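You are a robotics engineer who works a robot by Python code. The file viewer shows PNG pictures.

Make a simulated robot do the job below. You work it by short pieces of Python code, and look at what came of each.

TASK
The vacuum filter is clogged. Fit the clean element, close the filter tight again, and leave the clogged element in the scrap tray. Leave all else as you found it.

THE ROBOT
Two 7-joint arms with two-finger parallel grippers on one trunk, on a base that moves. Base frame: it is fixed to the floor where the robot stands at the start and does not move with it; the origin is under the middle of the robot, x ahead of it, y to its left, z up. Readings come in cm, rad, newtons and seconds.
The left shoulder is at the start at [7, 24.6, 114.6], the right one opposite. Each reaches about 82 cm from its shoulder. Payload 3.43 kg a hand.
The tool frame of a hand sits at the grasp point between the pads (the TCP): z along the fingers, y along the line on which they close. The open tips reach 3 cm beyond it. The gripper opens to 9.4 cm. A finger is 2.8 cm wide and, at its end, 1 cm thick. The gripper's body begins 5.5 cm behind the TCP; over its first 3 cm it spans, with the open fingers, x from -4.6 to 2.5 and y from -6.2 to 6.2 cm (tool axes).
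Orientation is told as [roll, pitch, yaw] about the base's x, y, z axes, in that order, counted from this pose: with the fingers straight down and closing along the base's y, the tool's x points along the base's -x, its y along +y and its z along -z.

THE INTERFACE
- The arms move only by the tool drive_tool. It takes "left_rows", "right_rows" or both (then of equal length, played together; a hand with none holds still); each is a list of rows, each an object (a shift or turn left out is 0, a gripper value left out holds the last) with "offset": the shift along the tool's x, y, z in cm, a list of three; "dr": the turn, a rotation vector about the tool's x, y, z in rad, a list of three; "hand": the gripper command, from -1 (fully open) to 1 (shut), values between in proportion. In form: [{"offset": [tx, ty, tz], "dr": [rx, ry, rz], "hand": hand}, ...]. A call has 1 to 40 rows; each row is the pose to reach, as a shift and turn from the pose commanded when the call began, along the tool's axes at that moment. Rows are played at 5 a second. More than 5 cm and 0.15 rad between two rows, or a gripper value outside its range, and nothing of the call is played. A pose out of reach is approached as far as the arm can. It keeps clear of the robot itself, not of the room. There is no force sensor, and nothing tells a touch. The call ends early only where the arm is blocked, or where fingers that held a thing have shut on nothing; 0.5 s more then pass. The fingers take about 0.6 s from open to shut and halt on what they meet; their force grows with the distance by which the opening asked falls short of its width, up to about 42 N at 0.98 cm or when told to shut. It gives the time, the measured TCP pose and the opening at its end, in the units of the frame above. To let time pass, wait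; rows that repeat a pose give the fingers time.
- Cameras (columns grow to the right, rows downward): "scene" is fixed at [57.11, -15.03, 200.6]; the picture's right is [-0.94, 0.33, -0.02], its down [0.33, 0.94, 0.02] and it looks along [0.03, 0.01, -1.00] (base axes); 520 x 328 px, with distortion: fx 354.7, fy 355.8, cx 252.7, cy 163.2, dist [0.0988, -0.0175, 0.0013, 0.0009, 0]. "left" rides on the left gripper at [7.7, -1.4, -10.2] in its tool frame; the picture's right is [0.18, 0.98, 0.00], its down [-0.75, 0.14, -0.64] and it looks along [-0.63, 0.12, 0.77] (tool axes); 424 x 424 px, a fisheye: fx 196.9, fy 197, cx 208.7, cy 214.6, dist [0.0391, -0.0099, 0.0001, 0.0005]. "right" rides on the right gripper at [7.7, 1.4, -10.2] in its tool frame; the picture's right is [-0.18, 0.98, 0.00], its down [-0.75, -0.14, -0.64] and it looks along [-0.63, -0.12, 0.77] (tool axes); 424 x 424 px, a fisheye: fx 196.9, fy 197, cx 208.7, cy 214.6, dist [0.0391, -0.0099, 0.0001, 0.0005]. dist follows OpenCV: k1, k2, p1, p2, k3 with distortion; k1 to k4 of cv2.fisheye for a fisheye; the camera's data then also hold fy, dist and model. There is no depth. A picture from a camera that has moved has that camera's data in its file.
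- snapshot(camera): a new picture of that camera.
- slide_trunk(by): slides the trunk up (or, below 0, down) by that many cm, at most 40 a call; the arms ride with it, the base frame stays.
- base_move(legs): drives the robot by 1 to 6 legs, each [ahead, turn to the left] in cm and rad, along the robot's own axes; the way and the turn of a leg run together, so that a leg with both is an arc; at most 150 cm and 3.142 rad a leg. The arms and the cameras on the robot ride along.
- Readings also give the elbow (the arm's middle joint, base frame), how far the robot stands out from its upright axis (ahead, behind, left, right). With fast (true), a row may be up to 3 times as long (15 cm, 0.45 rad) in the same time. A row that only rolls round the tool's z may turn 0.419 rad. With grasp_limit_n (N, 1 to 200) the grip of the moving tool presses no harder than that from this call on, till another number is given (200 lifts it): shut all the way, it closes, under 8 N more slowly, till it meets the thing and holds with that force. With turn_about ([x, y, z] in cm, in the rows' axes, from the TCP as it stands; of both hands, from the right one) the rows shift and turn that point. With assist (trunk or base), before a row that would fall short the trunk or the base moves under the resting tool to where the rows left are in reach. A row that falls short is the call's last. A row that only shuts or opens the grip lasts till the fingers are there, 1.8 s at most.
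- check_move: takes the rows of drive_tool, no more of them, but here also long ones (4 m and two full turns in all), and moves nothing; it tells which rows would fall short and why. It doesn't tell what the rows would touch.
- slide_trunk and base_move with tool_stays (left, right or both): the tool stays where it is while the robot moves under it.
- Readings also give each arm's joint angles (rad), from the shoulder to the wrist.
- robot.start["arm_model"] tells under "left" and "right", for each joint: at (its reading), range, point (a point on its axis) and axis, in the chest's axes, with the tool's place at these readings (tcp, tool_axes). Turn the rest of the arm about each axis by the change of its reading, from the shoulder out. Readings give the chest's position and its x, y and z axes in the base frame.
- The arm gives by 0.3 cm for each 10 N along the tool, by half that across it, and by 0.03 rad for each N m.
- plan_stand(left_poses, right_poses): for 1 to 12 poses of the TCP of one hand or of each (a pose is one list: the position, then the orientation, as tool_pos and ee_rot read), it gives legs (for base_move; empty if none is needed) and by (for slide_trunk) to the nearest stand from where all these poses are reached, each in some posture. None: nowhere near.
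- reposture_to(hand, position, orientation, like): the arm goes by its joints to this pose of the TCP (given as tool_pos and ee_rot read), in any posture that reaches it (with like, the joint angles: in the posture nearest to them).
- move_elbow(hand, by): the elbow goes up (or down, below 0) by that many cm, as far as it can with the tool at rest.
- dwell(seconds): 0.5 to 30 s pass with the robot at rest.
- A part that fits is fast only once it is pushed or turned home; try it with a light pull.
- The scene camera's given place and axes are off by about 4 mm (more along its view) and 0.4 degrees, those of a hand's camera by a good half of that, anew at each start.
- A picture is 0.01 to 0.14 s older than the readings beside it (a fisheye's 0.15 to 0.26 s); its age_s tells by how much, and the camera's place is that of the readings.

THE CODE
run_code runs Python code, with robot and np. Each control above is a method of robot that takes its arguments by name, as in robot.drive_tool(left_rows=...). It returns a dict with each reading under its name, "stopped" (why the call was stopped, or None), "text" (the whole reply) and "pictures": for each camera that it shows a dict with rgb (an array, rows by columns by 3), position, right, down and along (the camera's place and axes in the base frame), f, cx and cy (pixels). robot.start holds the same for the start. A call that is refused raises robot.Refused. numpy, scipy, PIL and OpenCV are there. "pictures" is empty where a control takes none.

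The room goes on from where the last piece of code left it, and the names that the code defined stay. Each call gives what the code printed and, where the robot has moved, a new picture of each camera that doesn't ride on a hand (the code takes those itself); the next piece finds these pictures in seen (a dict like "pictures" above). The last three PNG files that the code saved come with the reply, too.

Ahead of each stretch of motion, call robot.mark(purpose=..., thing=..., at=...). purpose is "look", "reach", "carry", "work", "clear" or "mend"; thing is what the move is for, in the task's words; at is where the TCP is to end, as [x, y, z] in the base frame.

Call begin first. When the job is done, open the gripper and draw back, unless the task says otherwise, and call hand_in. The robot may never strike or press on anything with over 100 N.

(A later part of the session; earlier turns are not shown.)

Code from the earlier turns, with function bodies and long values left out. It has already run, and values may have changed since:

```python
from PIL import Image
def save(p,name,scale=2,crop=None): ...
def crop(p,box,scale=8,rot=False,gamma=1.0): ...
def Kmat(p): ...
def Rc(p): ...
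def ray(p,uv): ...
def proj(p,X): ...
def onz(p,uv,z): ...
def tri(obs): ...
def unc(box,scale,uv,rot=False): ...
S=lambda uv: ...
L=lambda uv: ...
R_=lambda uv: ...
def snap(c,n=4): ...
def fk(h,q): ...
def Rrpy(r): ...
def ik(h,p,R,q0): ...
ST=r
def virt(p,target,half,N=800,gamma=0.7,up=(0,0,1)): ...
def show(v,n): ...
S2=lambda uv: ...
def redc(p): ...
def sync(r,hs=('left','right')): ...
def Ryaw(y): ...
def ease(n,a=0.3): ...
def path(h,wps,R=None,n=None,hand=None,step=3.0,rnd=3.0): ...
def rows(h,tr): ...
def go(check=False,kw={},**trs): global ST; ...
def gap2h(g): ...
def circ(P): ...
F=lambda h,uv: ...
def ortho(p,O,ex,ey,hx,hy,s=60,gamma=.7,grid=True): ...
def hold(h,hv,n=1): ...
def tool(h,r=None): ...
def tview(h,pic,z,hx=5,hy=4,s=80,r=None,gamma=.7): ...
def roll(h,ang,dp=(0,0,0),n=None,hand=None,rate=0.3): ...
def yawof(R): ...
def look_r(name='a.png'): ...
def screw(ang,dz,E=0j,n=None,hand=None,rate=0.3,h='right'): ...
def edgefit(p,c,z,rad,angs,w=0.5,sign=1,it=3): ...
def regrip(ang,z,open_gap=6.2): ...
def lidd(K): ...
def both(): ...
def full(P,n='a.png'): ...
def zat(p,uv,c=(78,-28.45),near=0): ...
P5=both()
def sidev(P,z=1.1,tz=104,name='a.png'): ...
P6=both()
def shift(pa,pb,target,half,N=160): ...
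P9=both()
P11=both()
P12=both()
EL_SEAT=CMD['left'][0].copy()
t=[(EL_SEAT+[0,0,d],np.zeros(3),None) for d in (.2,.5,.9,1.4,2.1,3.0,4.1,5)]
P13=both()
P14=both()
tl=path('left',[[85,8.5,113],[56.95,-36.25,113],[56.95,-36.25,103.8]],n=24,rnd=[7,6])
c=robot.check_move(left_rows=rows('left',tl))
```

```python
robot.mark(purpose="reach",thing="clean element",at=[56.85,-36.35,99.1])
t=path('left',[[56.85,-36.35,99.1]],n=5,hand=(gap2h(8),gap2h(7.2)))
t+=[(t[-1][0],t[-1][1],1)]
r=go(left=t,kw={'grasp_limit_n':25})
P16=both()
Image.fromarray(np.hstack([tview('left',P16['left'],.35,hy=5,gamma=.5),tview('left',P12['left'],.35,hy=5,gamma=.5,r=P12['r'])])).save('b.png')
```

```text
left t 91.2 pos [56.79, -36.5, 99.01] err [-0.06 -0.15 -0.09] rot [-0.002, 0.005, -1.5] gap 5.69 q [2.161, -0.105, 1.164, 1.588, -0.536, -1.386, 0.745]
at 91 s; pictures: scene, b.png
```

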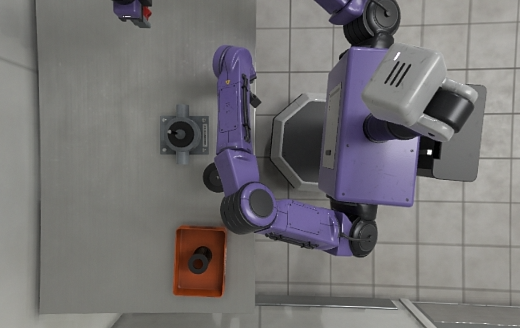

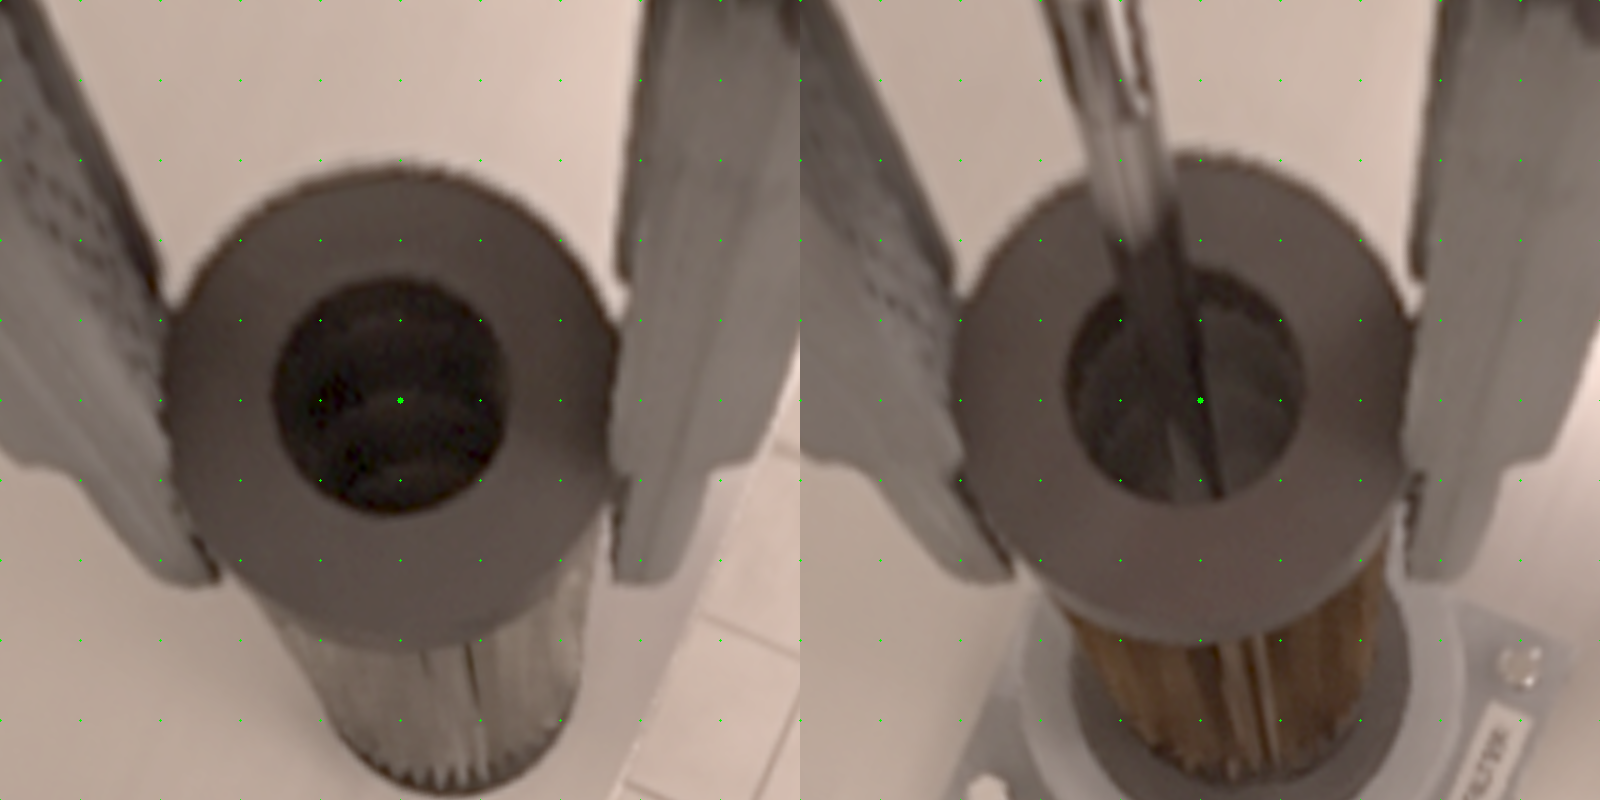

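```python
robot.mark(purpose="carry",thing="clean element",at=[77.95,-28.52,104.6])
tl=path('left',[[56.85,-36.35,121],[77.95,-28.52,123.5],[77.95,-28.52,119]],n=19,rnd=[11,3])
c=robot.check_move(left_rows=rows('left',tl));print(c['text'])
if 'every row' in c['text']:
    r=go(left=tl)
    P17=both();sidev(P17,tz=108)
    Image.fromarray(np.hstack([tview('left',P17['left'],.35,hy=5,gamma=.5),tview('left',P16['left'],.35,hy=5,gamma=.5,r=P16['r'])])).save('b.png')
```

```text
every row is in reach
left t 95.5 pos [77.99, -28.63, 118.99] err [ 0.04 -0.11 -0.01] rot [-0.004, 0.003, -1.5] gap 5.69 q [2.238, 0.171, 1.216, 1.086, -0.171, -2.108, 0.48]
at 96 s; pictures: scene, a.png, b.png
```

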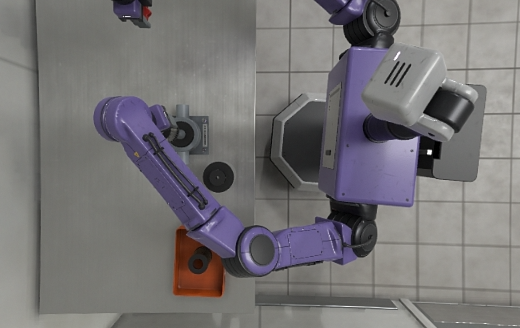

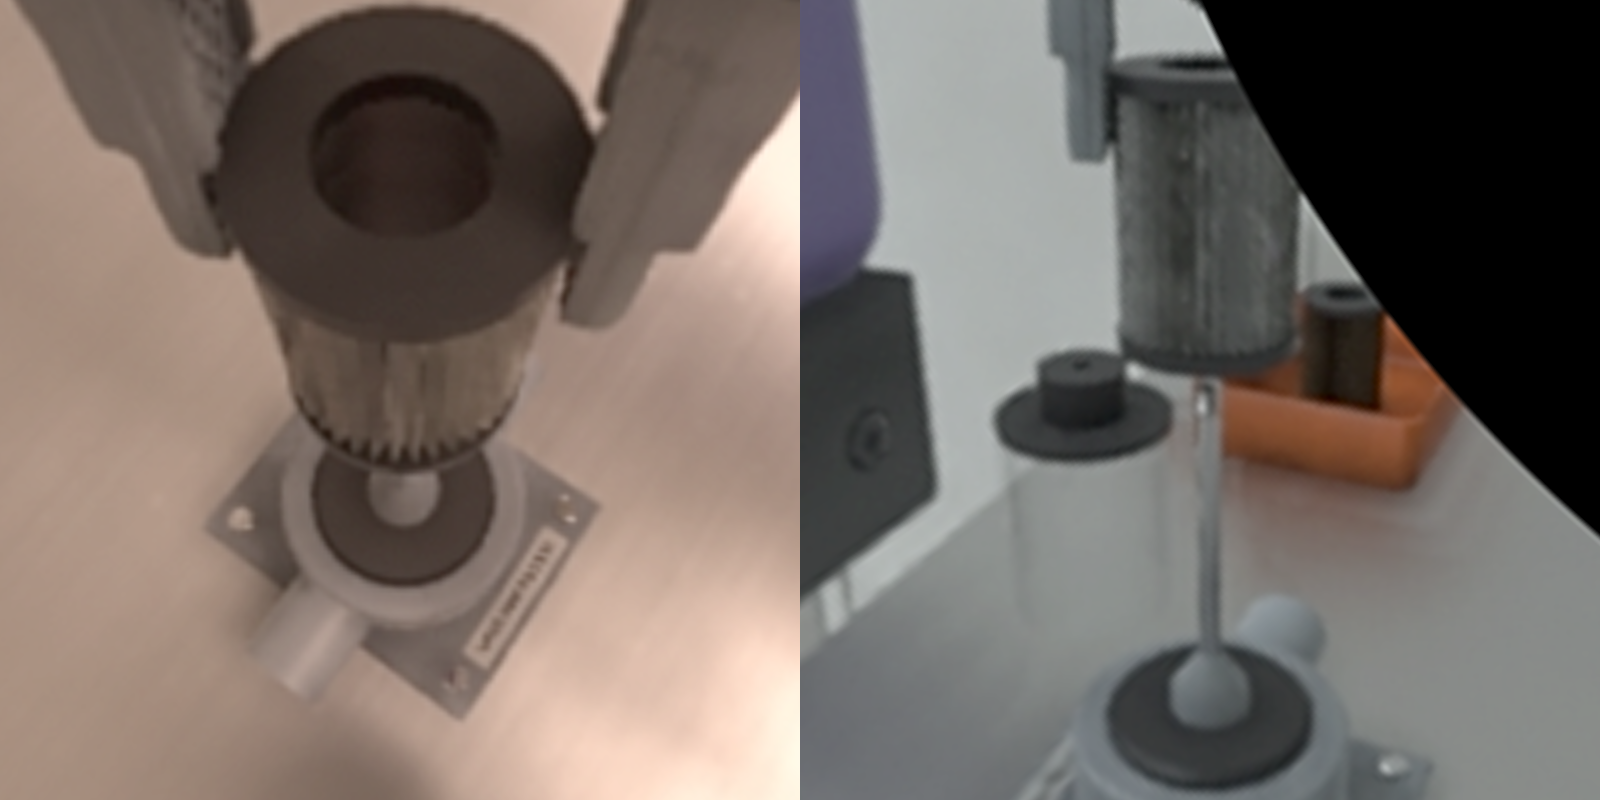

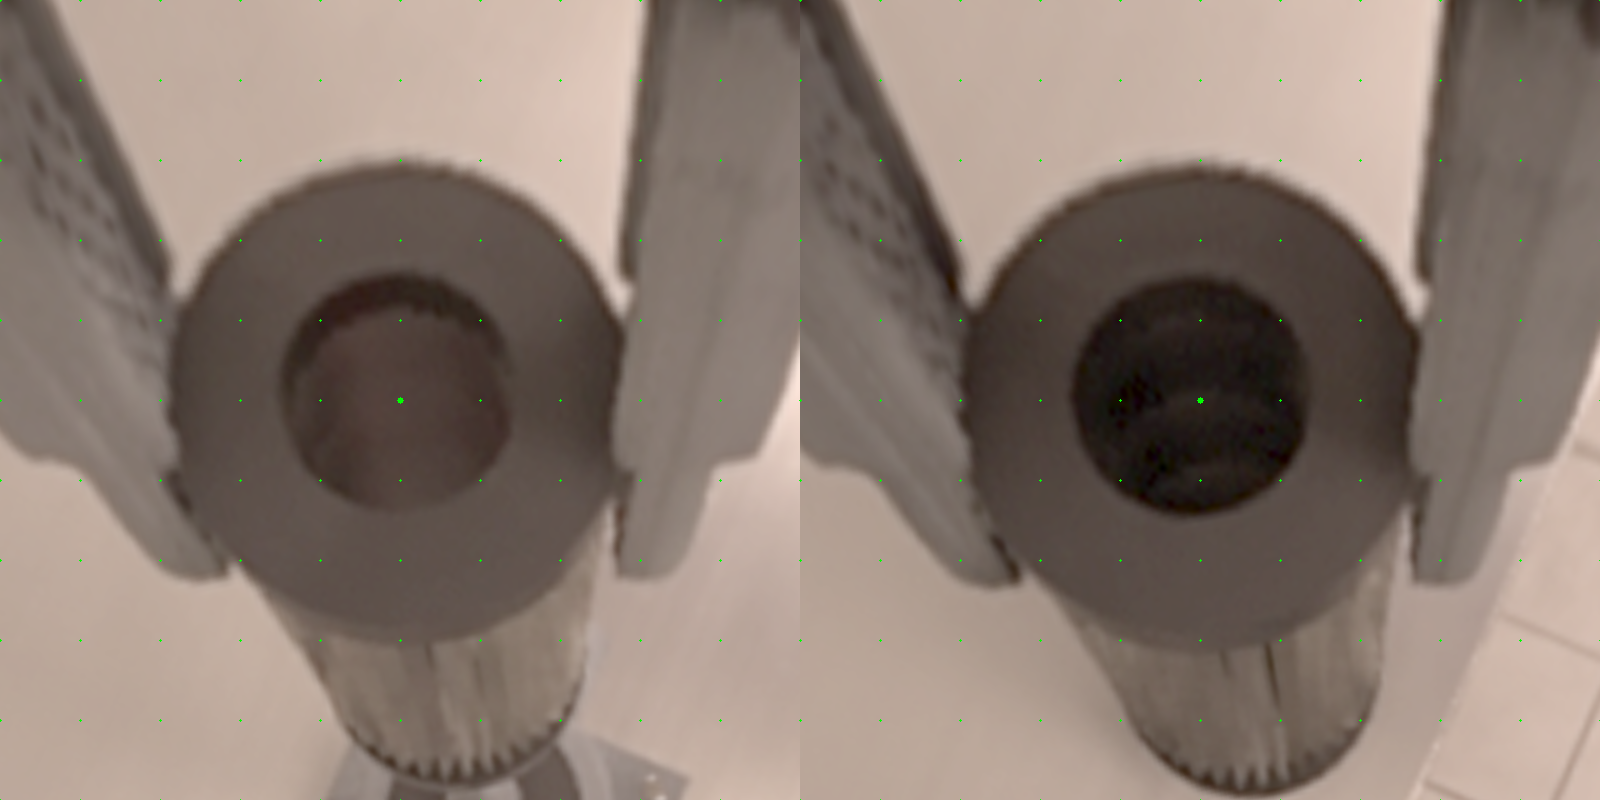

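```python
t=[(np.array([77.95,-28.5,z]),np.zeros(3),None) for z in (118.3,117,115,112.7,110.5,108.7,107.4,106.5,105.8,105.2,104.7,104.4,104.2)]
r=go(left=t)
P18=both();sidev(P18,tz=102)
Image.fromarray(np.hstack([virt(P['right'],[78.4,-28.4,100],8,gamma=.6)['rgb'] for P in (P18,P12)])).save('b.png')
print('top',shift(P12['right'],P18['right'],[78.3,-28.4,104.3],1.8),'base',shift(P12['right'],P18['right'],[77,-34,92],4))
```

```text
left t 98.4 pos [77.79, -28.66, 104.77] err [-0.16 -0.16  0.57] rot [0.0, 0.003, -1.5] gap 5.69 q [2.047, 0.272, 1.171, 1.365, -0.534, -1.728, 0.414]
top (array([0.064, 0.051], dtype=float32), 0.995) base (array([0.079, 0.059], dtype=float32), 0.992)
at 98 s; pictures: scene, a.png, b.png
```

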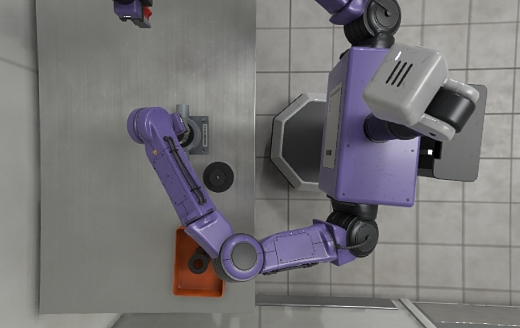

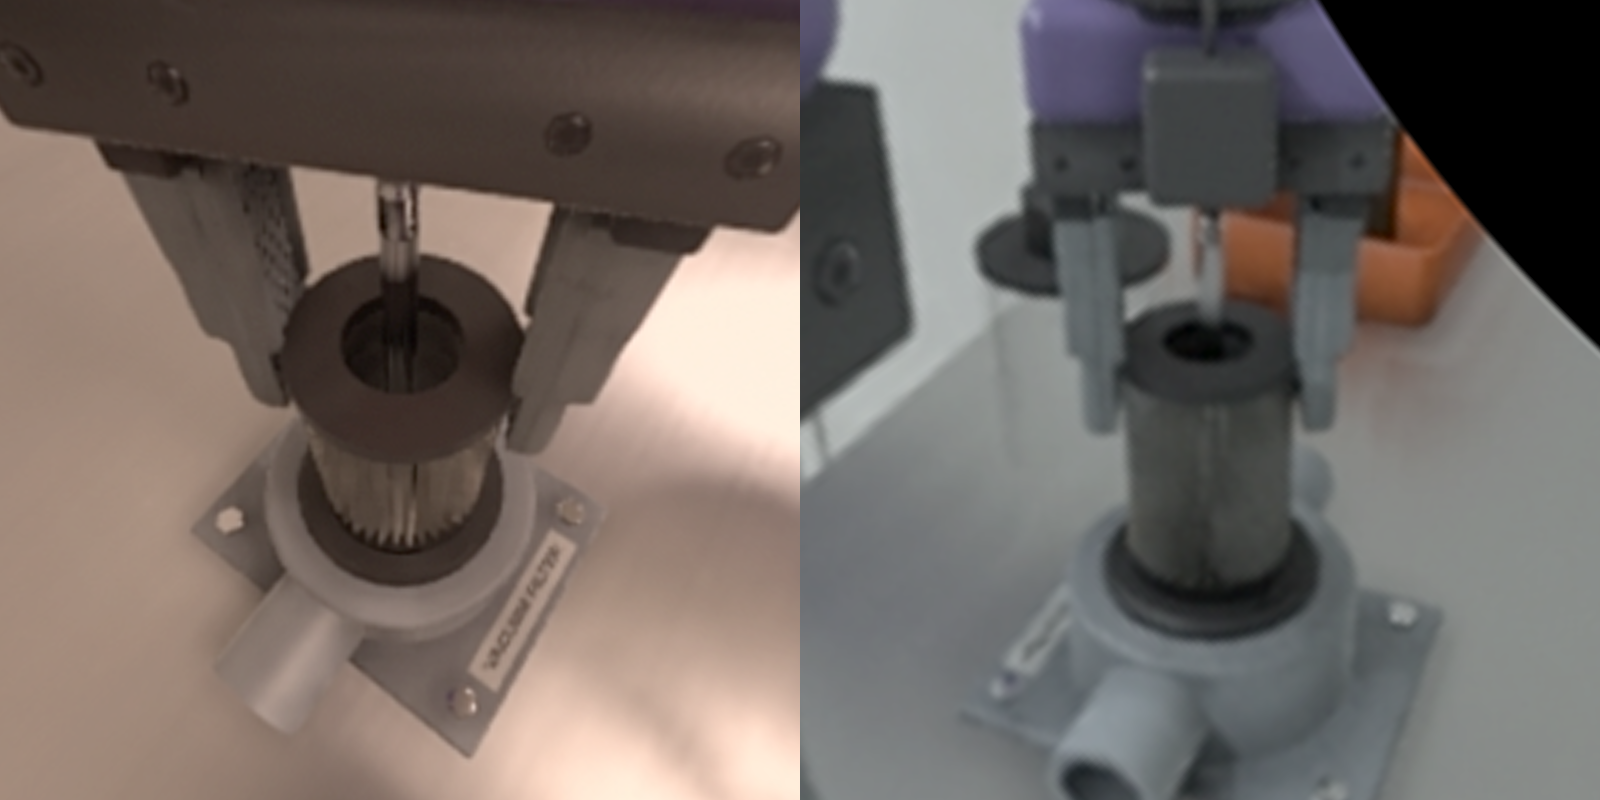

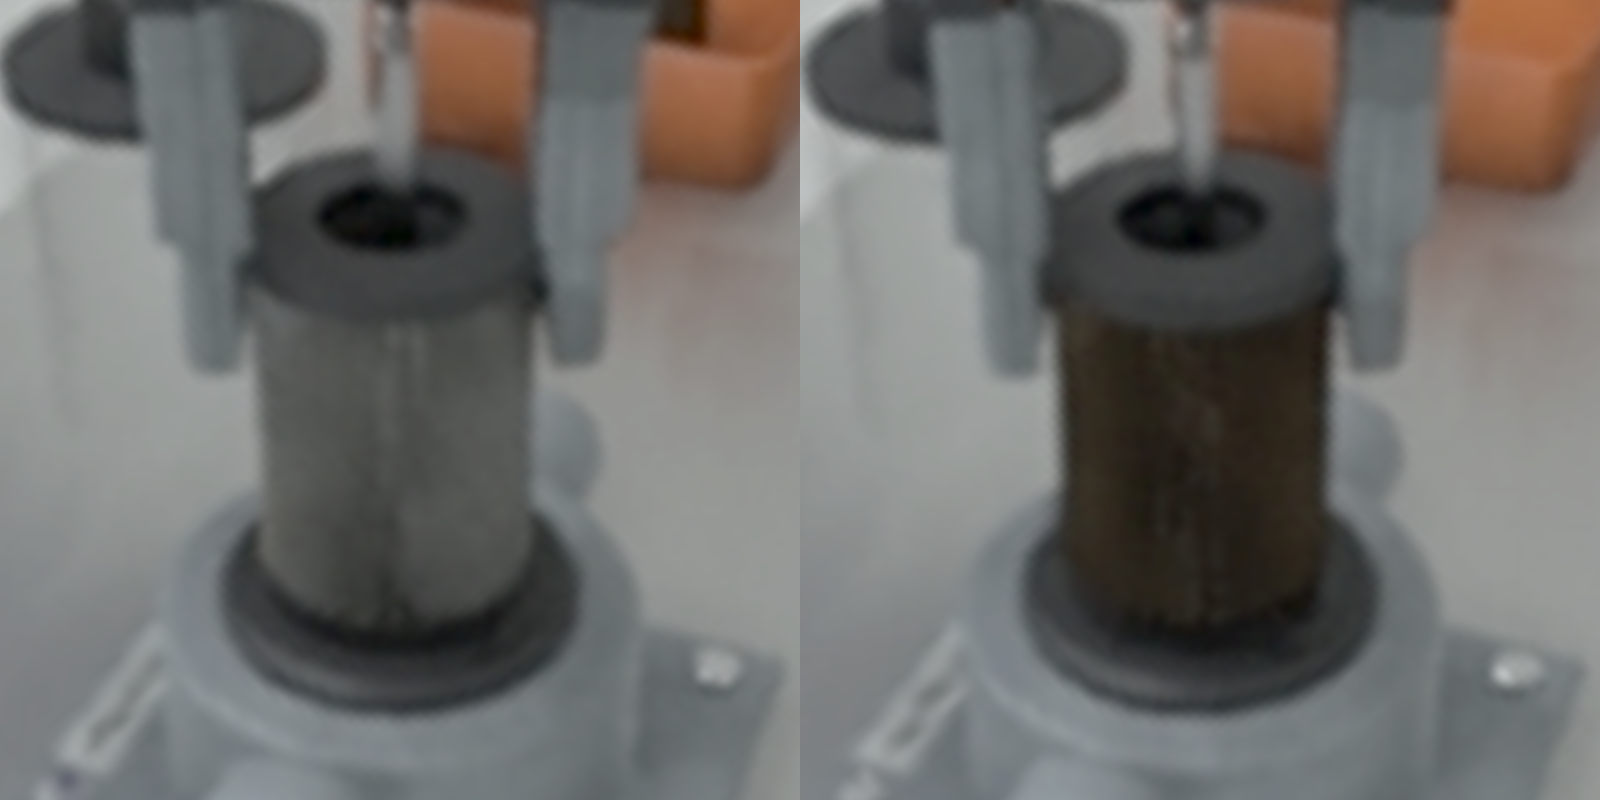

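```python
robot.mark(purpose="clear",thing="clean element",at=[77.95,-28.5,104.7])
r=go(left=[(np.array([77.95,-28.5,104.7]),np.zeros(3),gap2h(7.6))])
robot.mark(purpose="reach",thing="filter cover",at=[71,-13.1,103.5])
tl=path('left',[[77.95,-28.5,116],[71,-13.1,113],[71,-13.1,103.5]],n=15,rnd=[4,5])
r=go(left=tl)
P19=both()
Image.fromarray(np.hstack([crop(P['left'],(140,115,280,255),4,True,.5) for P in (P19,P9,P5)])).save('a.png')
print('in hand',shift(P9['left'],P19['left'],[71,-13,102.5],1.2))
show(virt(P19['right'],[78,-28.4,102],11),'b.png')
print('top',shift(P11['right'],P19['right'],[78.3,-28.4,104.3],1.8),'base',shift(P11['right'],P19['right'],[77,-34,92],4))
```

```text
left t 99.4 pos [78.0, -28.59, 104.49] err [ 0.05 -0.09 -0.21] rot [0.0, 0.003, -1.5] gap 7.59 q [2.051, 0.272, 1.169, 1.37, -0.534, -1.724, 0.414]
left t 102.7 pos [71.01, -13.3, 103.3] err [ 0.01 -0.2  -0.2 ] rot [0.0, 0.003, -1.5] gap 7.59 q [2.224, 0.819, 1.112, 2.089, -0.66, -1.688, 0.565]
in hand (array([0.062, 0.231], dtype=float32), 0.889)
top (array([-0.02 , -0.007], dtype=float32), 0.99) base (array([0.004, 0.009], dtype=float32), 0.987)
at 103 s; pictures: scene, a.png, b.png
```

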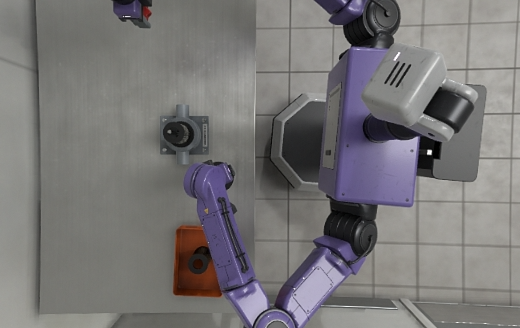

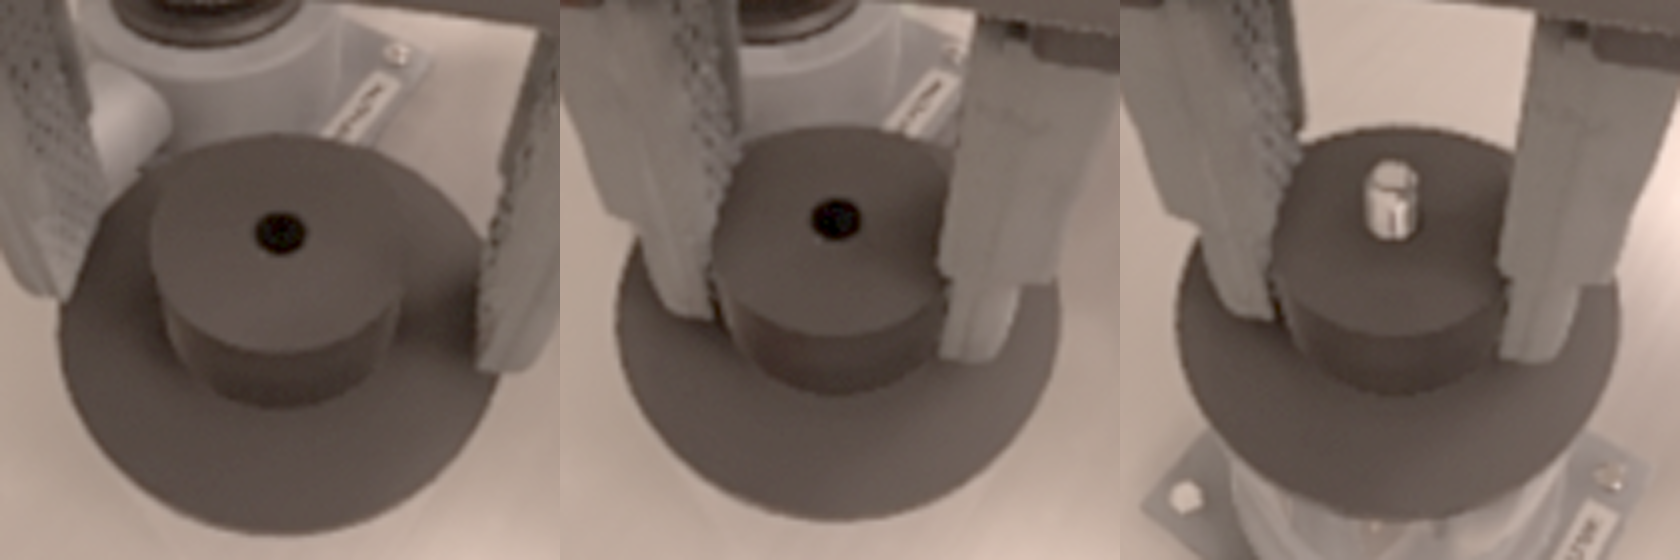

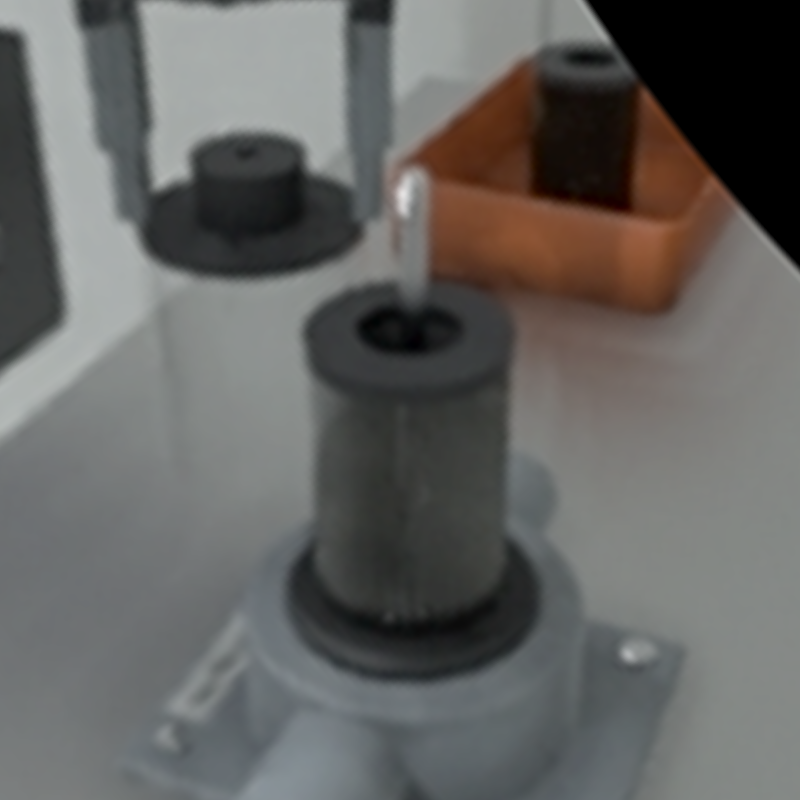

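```python
p=np.array([70.95,-12.86,103.55])
r=go(left=[(p,np.zeros(3),gap2h(6)),(p,np.zeros(3),1)],kw={'grasp_limit_n':200})
P20=both()
print('in hand',shift(P9['left'],P20['left'],[71,-13,102.5],1.2))
robot.mark(purpose="carry",thing="filter cover",at=[77.92,-28.47,108.55])
if abs(r['left_finger_gap']-4)<.15:
    tl=path('left',[[70.95,-12.86,125],[77.92,-28.45,127],[77.92,-28.45,119.5]],n=19,rnd=[8,3])
    c=robot.check_move(left_rows=rows('left',tl));print(c['text'])
    if 'every row' in c['text']:
        r=go(left=tl)
        P21=both();sidev(P21,tz=108)
        print('in hand',shift(P9['left'],P21['left'],[71,-13,102.5],1.2))
```

```text
left t 103.7 pos [70.93, -12.93, 103.43] err [-0.02 -0.07 -0.12] rot [0.0, 0.003, -1.501] gap 4.02 q [2.231, 0.831, 1.108, 2.098, -0.656, -1.693, 0.565]
in hand (array([-0.022, -0.007], dtype=float32), 0.977)
every row is in reach
left t 108.0 pos [78.05, -28.61, 119.41] err [ 0.13 -0.16 -0.09] rot [0.0, 0.003, -1.5] gap 4.02 q [2.267, 0.159, 1.178, 1.072, -0.136, -2.101, 0.457]
in hand (array([-0.031, -0.008], dtype=float32), 0.985)
at 108 s; pictures: scene, a.png
```

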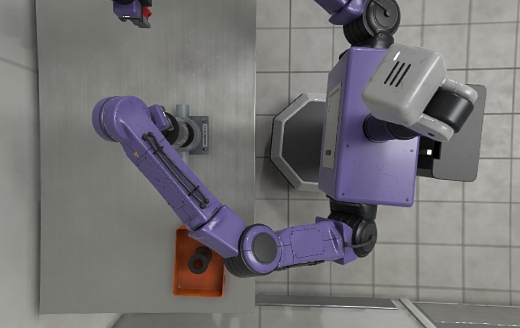

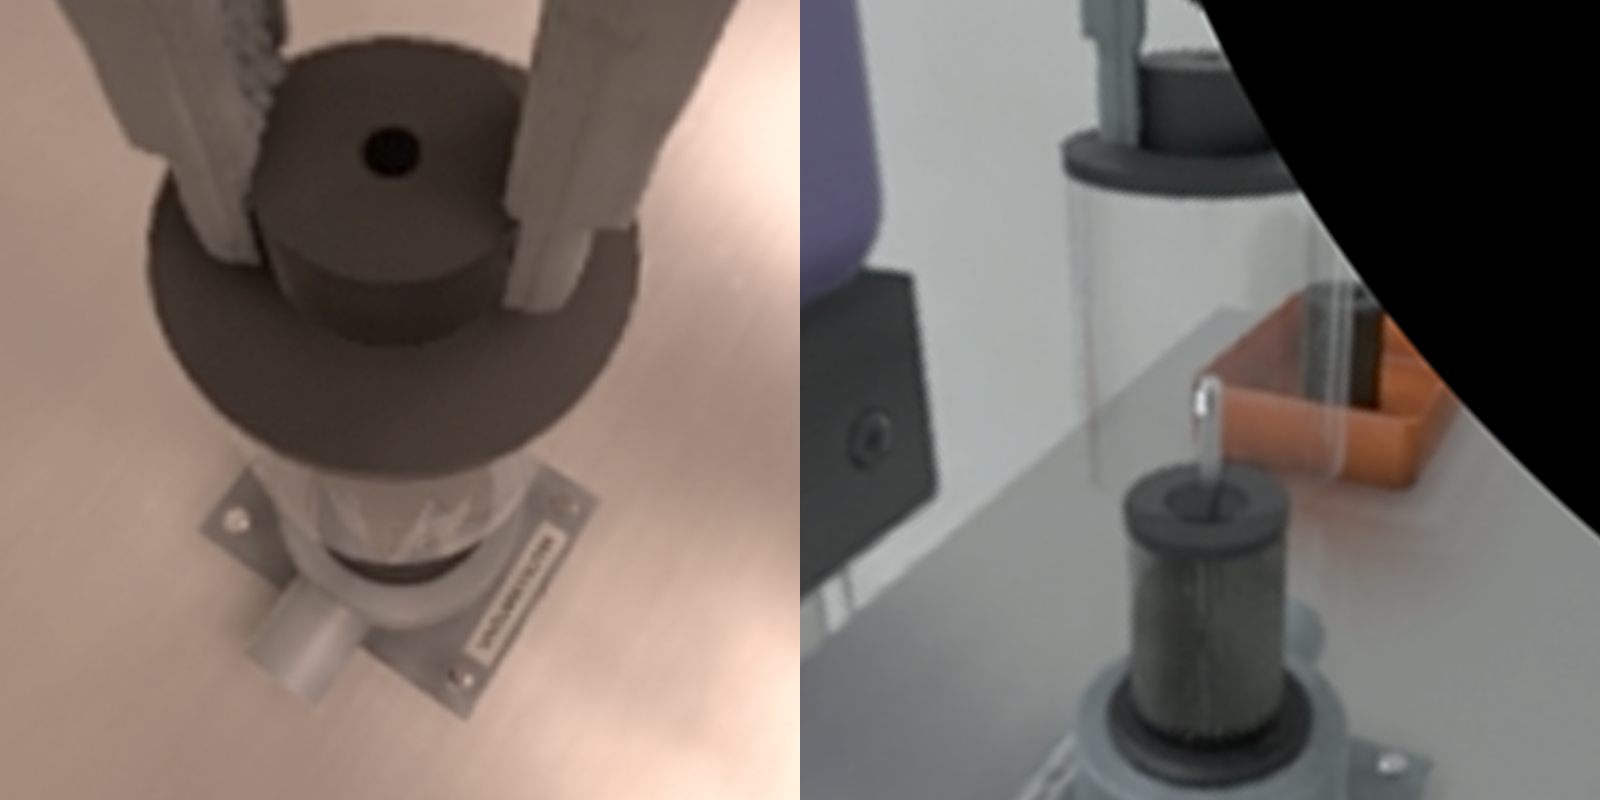

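```python
r=go(left=path('left',[[77.86,-28.42,113.1]],n=5))
P22=both();sidev(P22)
print('R lid',shift(P6['right'],P22['right'],[78.2,-28.4,110.5],3),'R base',shift(P6['right'],P22['right'],[77,-34,92],4))
print('L hole',shift(P6['left'],P22['left'],[78,-28.6,112],1.2))
for X in ([72.3,-26.5,90.8],[84.6,-25.7,90.8],[80.3,-22,93]): print('L base',shift(P6['left'],P22['left'],X,2.5))
```

```text
left t 109.4 pos [77.88, -28.67, 113.43] err [ 0.02 -0.25  0.33] rot [0.0, 0.003, -1.5] gap 4.02 q [2.196, 0.223, 1.171, 1.239, -0.305, -1.915, 0.428]
R lid (array([-0.038, -0.932], dtype=float32), 0.989) R base (array([-0.007, -0.06 ], dtype=float32), 0.991)
L hole (array([-0.027, -0.007], dtype=float32), 0.986)
L base (array([0.016, 0.243], dtype=float32), 0.986)
L base (array([-0.027,  0.267], dtype=float32), 0.988)
L base (array([-0.042,  0.122], dtype=float32), 0.976)
at 109 s; pictures: scene, a.png
```

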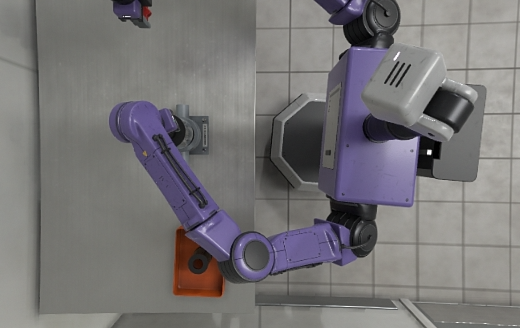

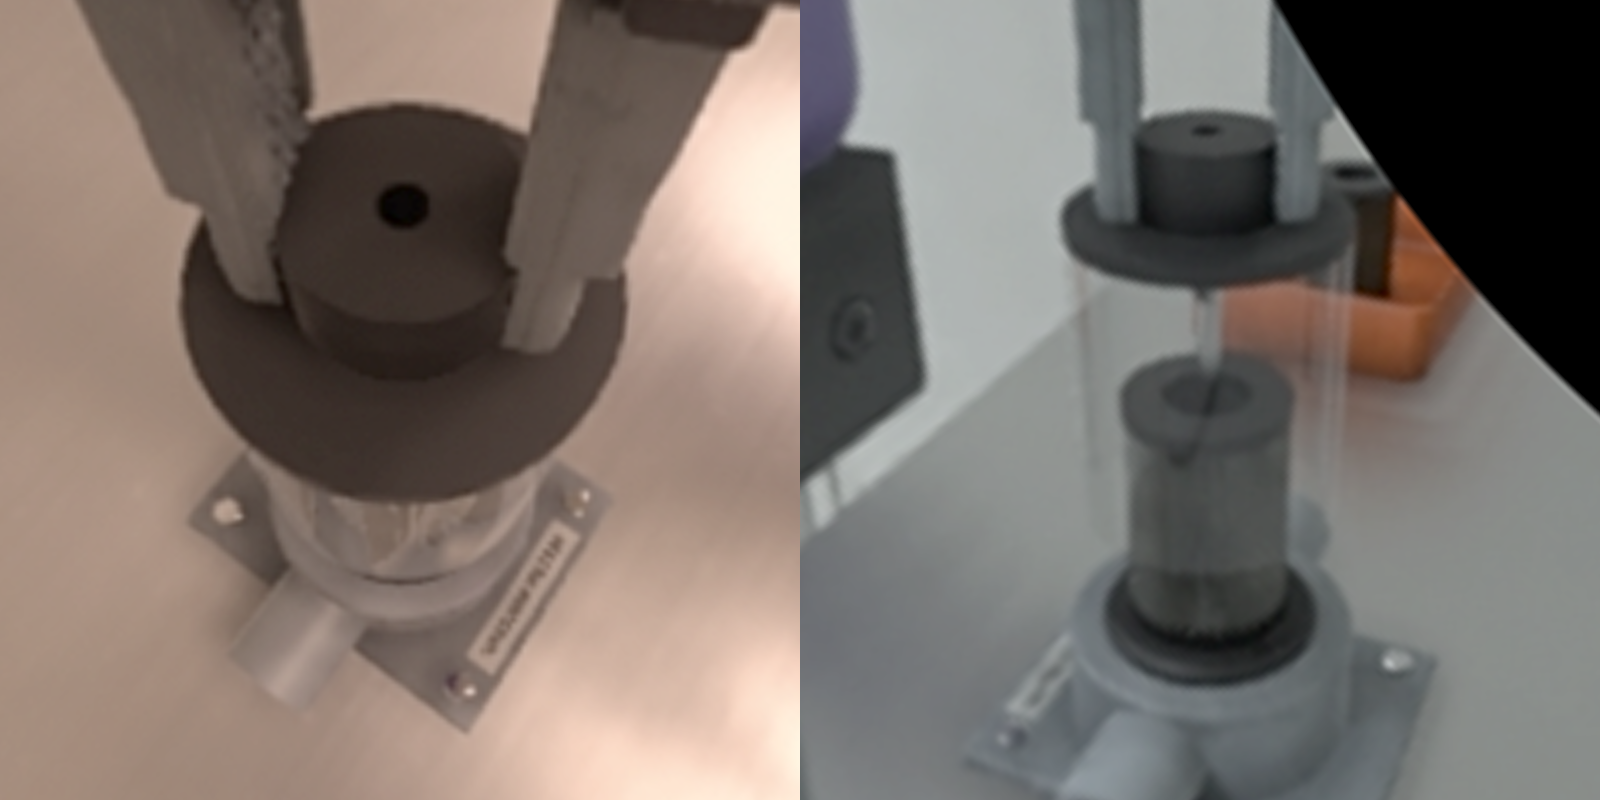

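```python
import time
print(ST['text'])
time.sleep(1)
P23=both();sidev(P23)
print(P23['left']['position'],P22['left']['position'],P6['left']['position'],P23['right']['age_s'])
print('R lid',shift(P6['right'],P23['right'],[78.2,-28.4,110.5],3),'R base',shift(P6['right'],P23['right'],[77,-34,92],4))
for X in ([72.3,-26.5,90.8],[84.6,-25.7,90.8],[80.3,-22,93]): print('L base',shift(P6['left'],P23['left'],X,2.5))
for P in (P5,P6,P21,P22): print(P['r']['left_tool_pos'],fk('left',P['r']['left_joint angles'])[0].round(2),P['left']['position'])
```

```text
t: 109.4
left_tool_pos: [77.88, -28.67, 113.43]
left_ee_rot: [0.0, 0.003, -1.5]
left_finger_gap: 4.02
left_joint angles: [2.196, 0.223, 1.171, 1.239, -0.305, -1.915, 0.428]
left_elbow: [66.79, 2.92, 130.49]
right_tool_pos: [73.37, -56.99, 112.98]
right_ee_rot: [-0.004, 0.001, 2.792]
right_finger_gap: 4.13
right_joint angles: [1.908, 0.55, 1.518, 1.047, -0.543, -2.293, -1.861]
right_elbow: [41.09, -56.64, 123.3]
left joints allow a turn about the tool's z of: [4.189, -3.142]
trunk travel left (down, up): [-72.6, 11.4]
robot x, y, heading: [27.1, -10.32, -0.424]
stands out: [71.9, 27.2, 36.1, 43.9]
chest position: [27.05, -10.22, 114.6]
chest axes: [[0.9136, -0.4067, -0.0005], [0.4067, 0.9136, 0.0], [0.0005, -0.0002, 1.0]]
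[ 75.91 -21.17 123.55] [ 75.91 -21.17 123.55] [ 76.03 -21.3  123.32] 0.202
R lid (array([-0.038, -0.932], dtype=float32), 0.989) R base (array([-0.007, -0.06 ], dtype=float32), 0.991)
L base (array([0.016, 0.246], dtype=float32), 0.956)
L base (array([-0.027,  0.267], dtype=float32), 0.988)
L base (array([-0.044,  0.122], dtype=float32), 0.976)
[77.88, -28.54, 108.6] [53.91  3.95 -6.04] [ 75.92 -21.07 118.74]
[77.91, -28.55, 113.0] [53.99  3.94 -1.49] [ 76.03 -21.3  123.32]
[78.05, -28.61, 119.41] [54.05  3.99  4.95] [ 76.1  -21.21 129.74]
[77.88, -28.67, 113.43] [53.9   3.91 -1.25] [ 75.91 -21.17 123.55]
at 109 s; pictures: a.png
```

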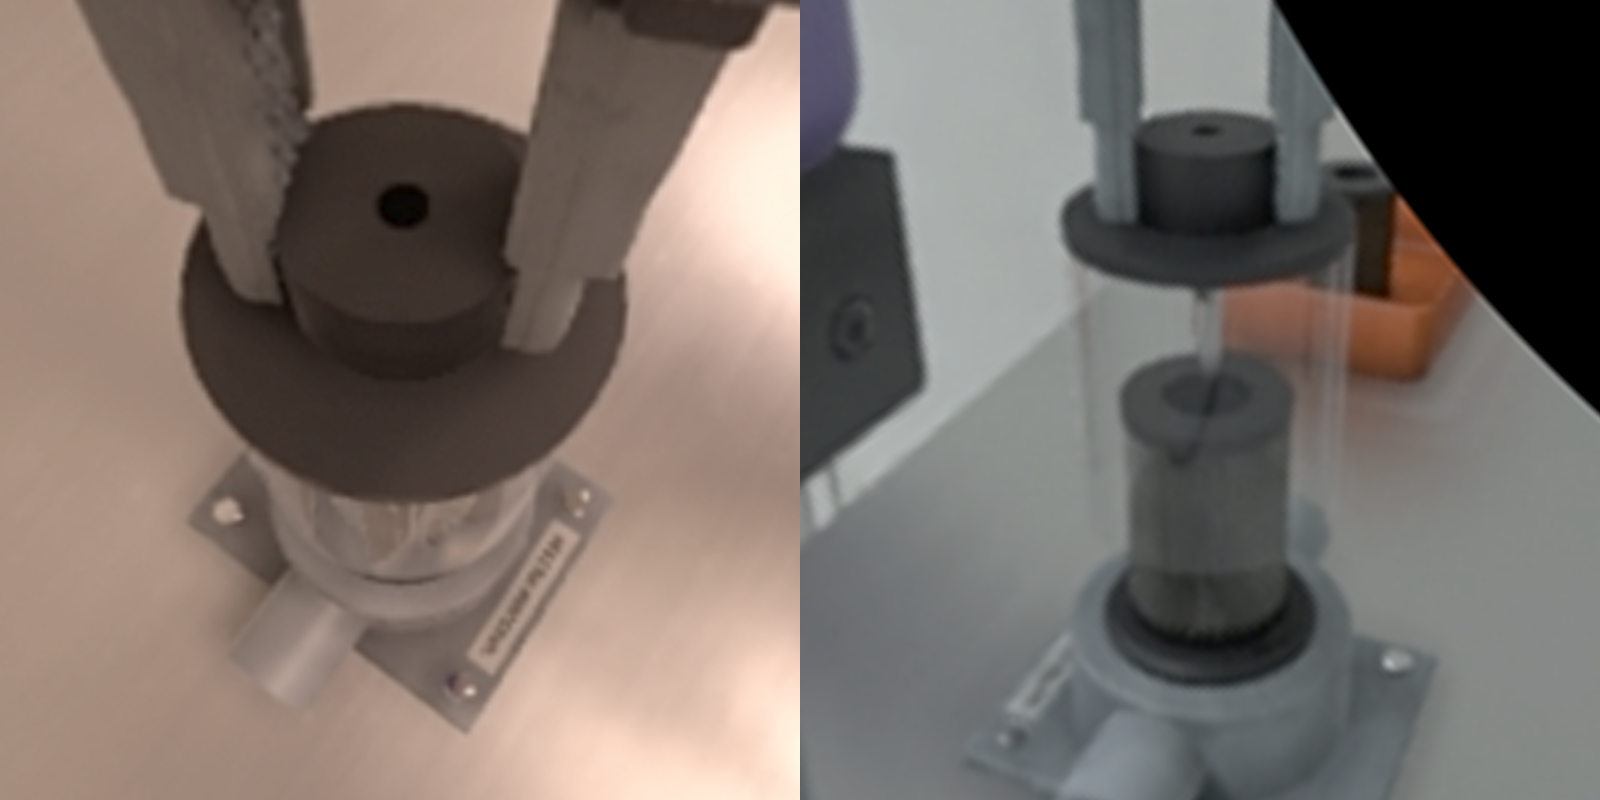

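```python
r=go(left=[(np.array([77.86,-28.38,z]),np.zeros(3),None) for z in (112.9,112.65,112.45)])
P24=both();sidev(P24)
print('R lid',shift(P22['right'],P24['right'],[78.2,-28.4,111],3),'R base',shift(P22['right'],P24['right'],[77,-34,92],4))
print(fk('left',r['left_joint angles'])[0].round(2))
```

```text
left t 110.4 pos [77.87, -28.47, 112.56] err [ 0.01 -0.09  0.11] rot [0.0, 0.003, -1.501] gap 4.02 q [2.189, 0.229, 1.166, 1.257, -0.323, -1.892, 0.422]
R lid (array([-0.038,  0.969], dtype=float32), 0.996) R base (array([0.029, 0.005], dtype=float32), 0.995)
[53.87  3.92 -2.  ]
at 110 s; pictures: scene, a.png
```

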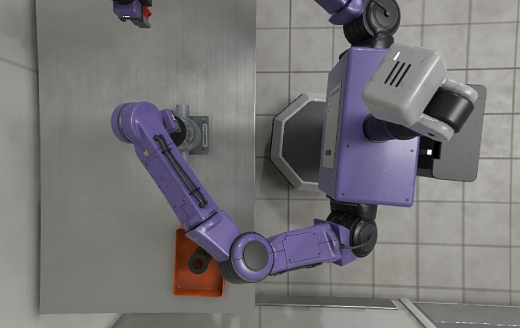

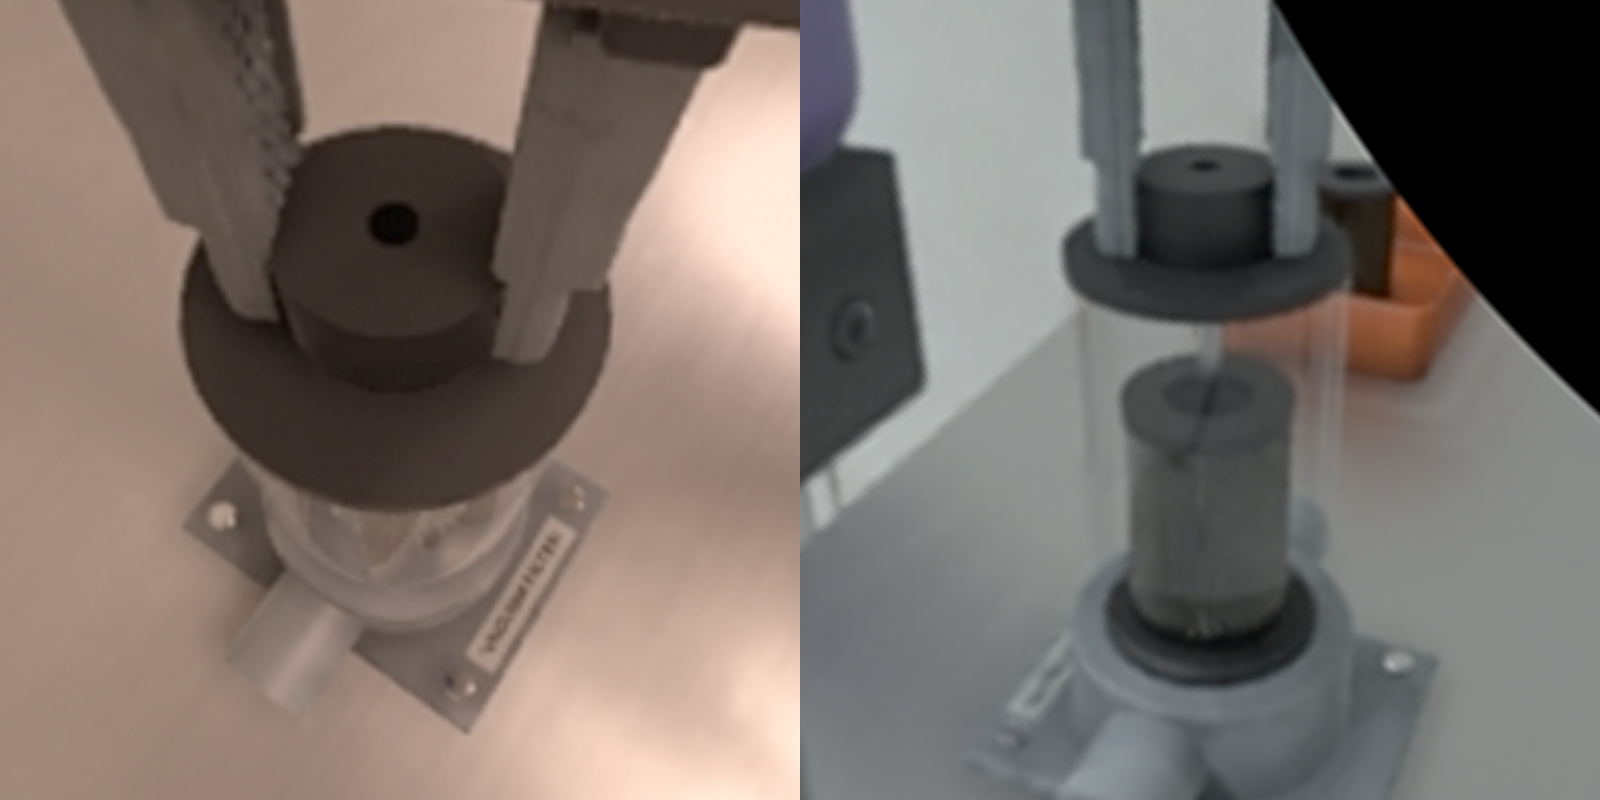

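```python
def down(h,xy,zs): return [(np.r_[xy,z],np.zeros(3),None) for z in zs]
r=go(left=down('left',[77.95,-28.42],(112.2,111.8,111.4)))
if r['left_tool_pos'][2]<111.75:
    r=go(left=down('left',[77.95,-28.42],(111,110.4,109.8,109.3,108.9,108.6,108.3,108.15)))
P25=both()
Image.fromarray(np.hstack([virt(P['right'],[78.4,-28.4,102],9,gamma=.6)['rgb'] for P in (P25,P5)])).save('a.png')
Image.fromarray(np.hstack([crop(P['left'],(140,75,280,255),4,True,.5) for P in (P25,P5)])).save('b.png')
print('R lid',shift(P5['right'],P25['right'],[78.4,-28.4,106],3),'R base',shift(P5['right'],P25['right'],[77,-34,92],4))
```

```text
left t 111.4 pos [77.98, -28.52, 111.49] err [ 0.03 -0.1   0.09] rot [0.0, 0.003, -1.501] gap 4.02 q [2.175, 0.234, 1.157, 1.272, -0.347, -1.862, 0.41]
left t 113.3 pos [77.88, -28.65, 108.41] err [-0.07 -0.23  0.26] rot [0.0, 0.003, -1.5] gap 4.02 q [2.126, 0.251, 1.157, 1.321, -0.429, -1.791, 0.407]
R lid (array([ 0.041, -0.016], dtype=float32), 0.973) R base (array([ 0.026, -0.066], dtype=float32), 0.988)
at 113 s; pictures: scene, a.png, b.png
```

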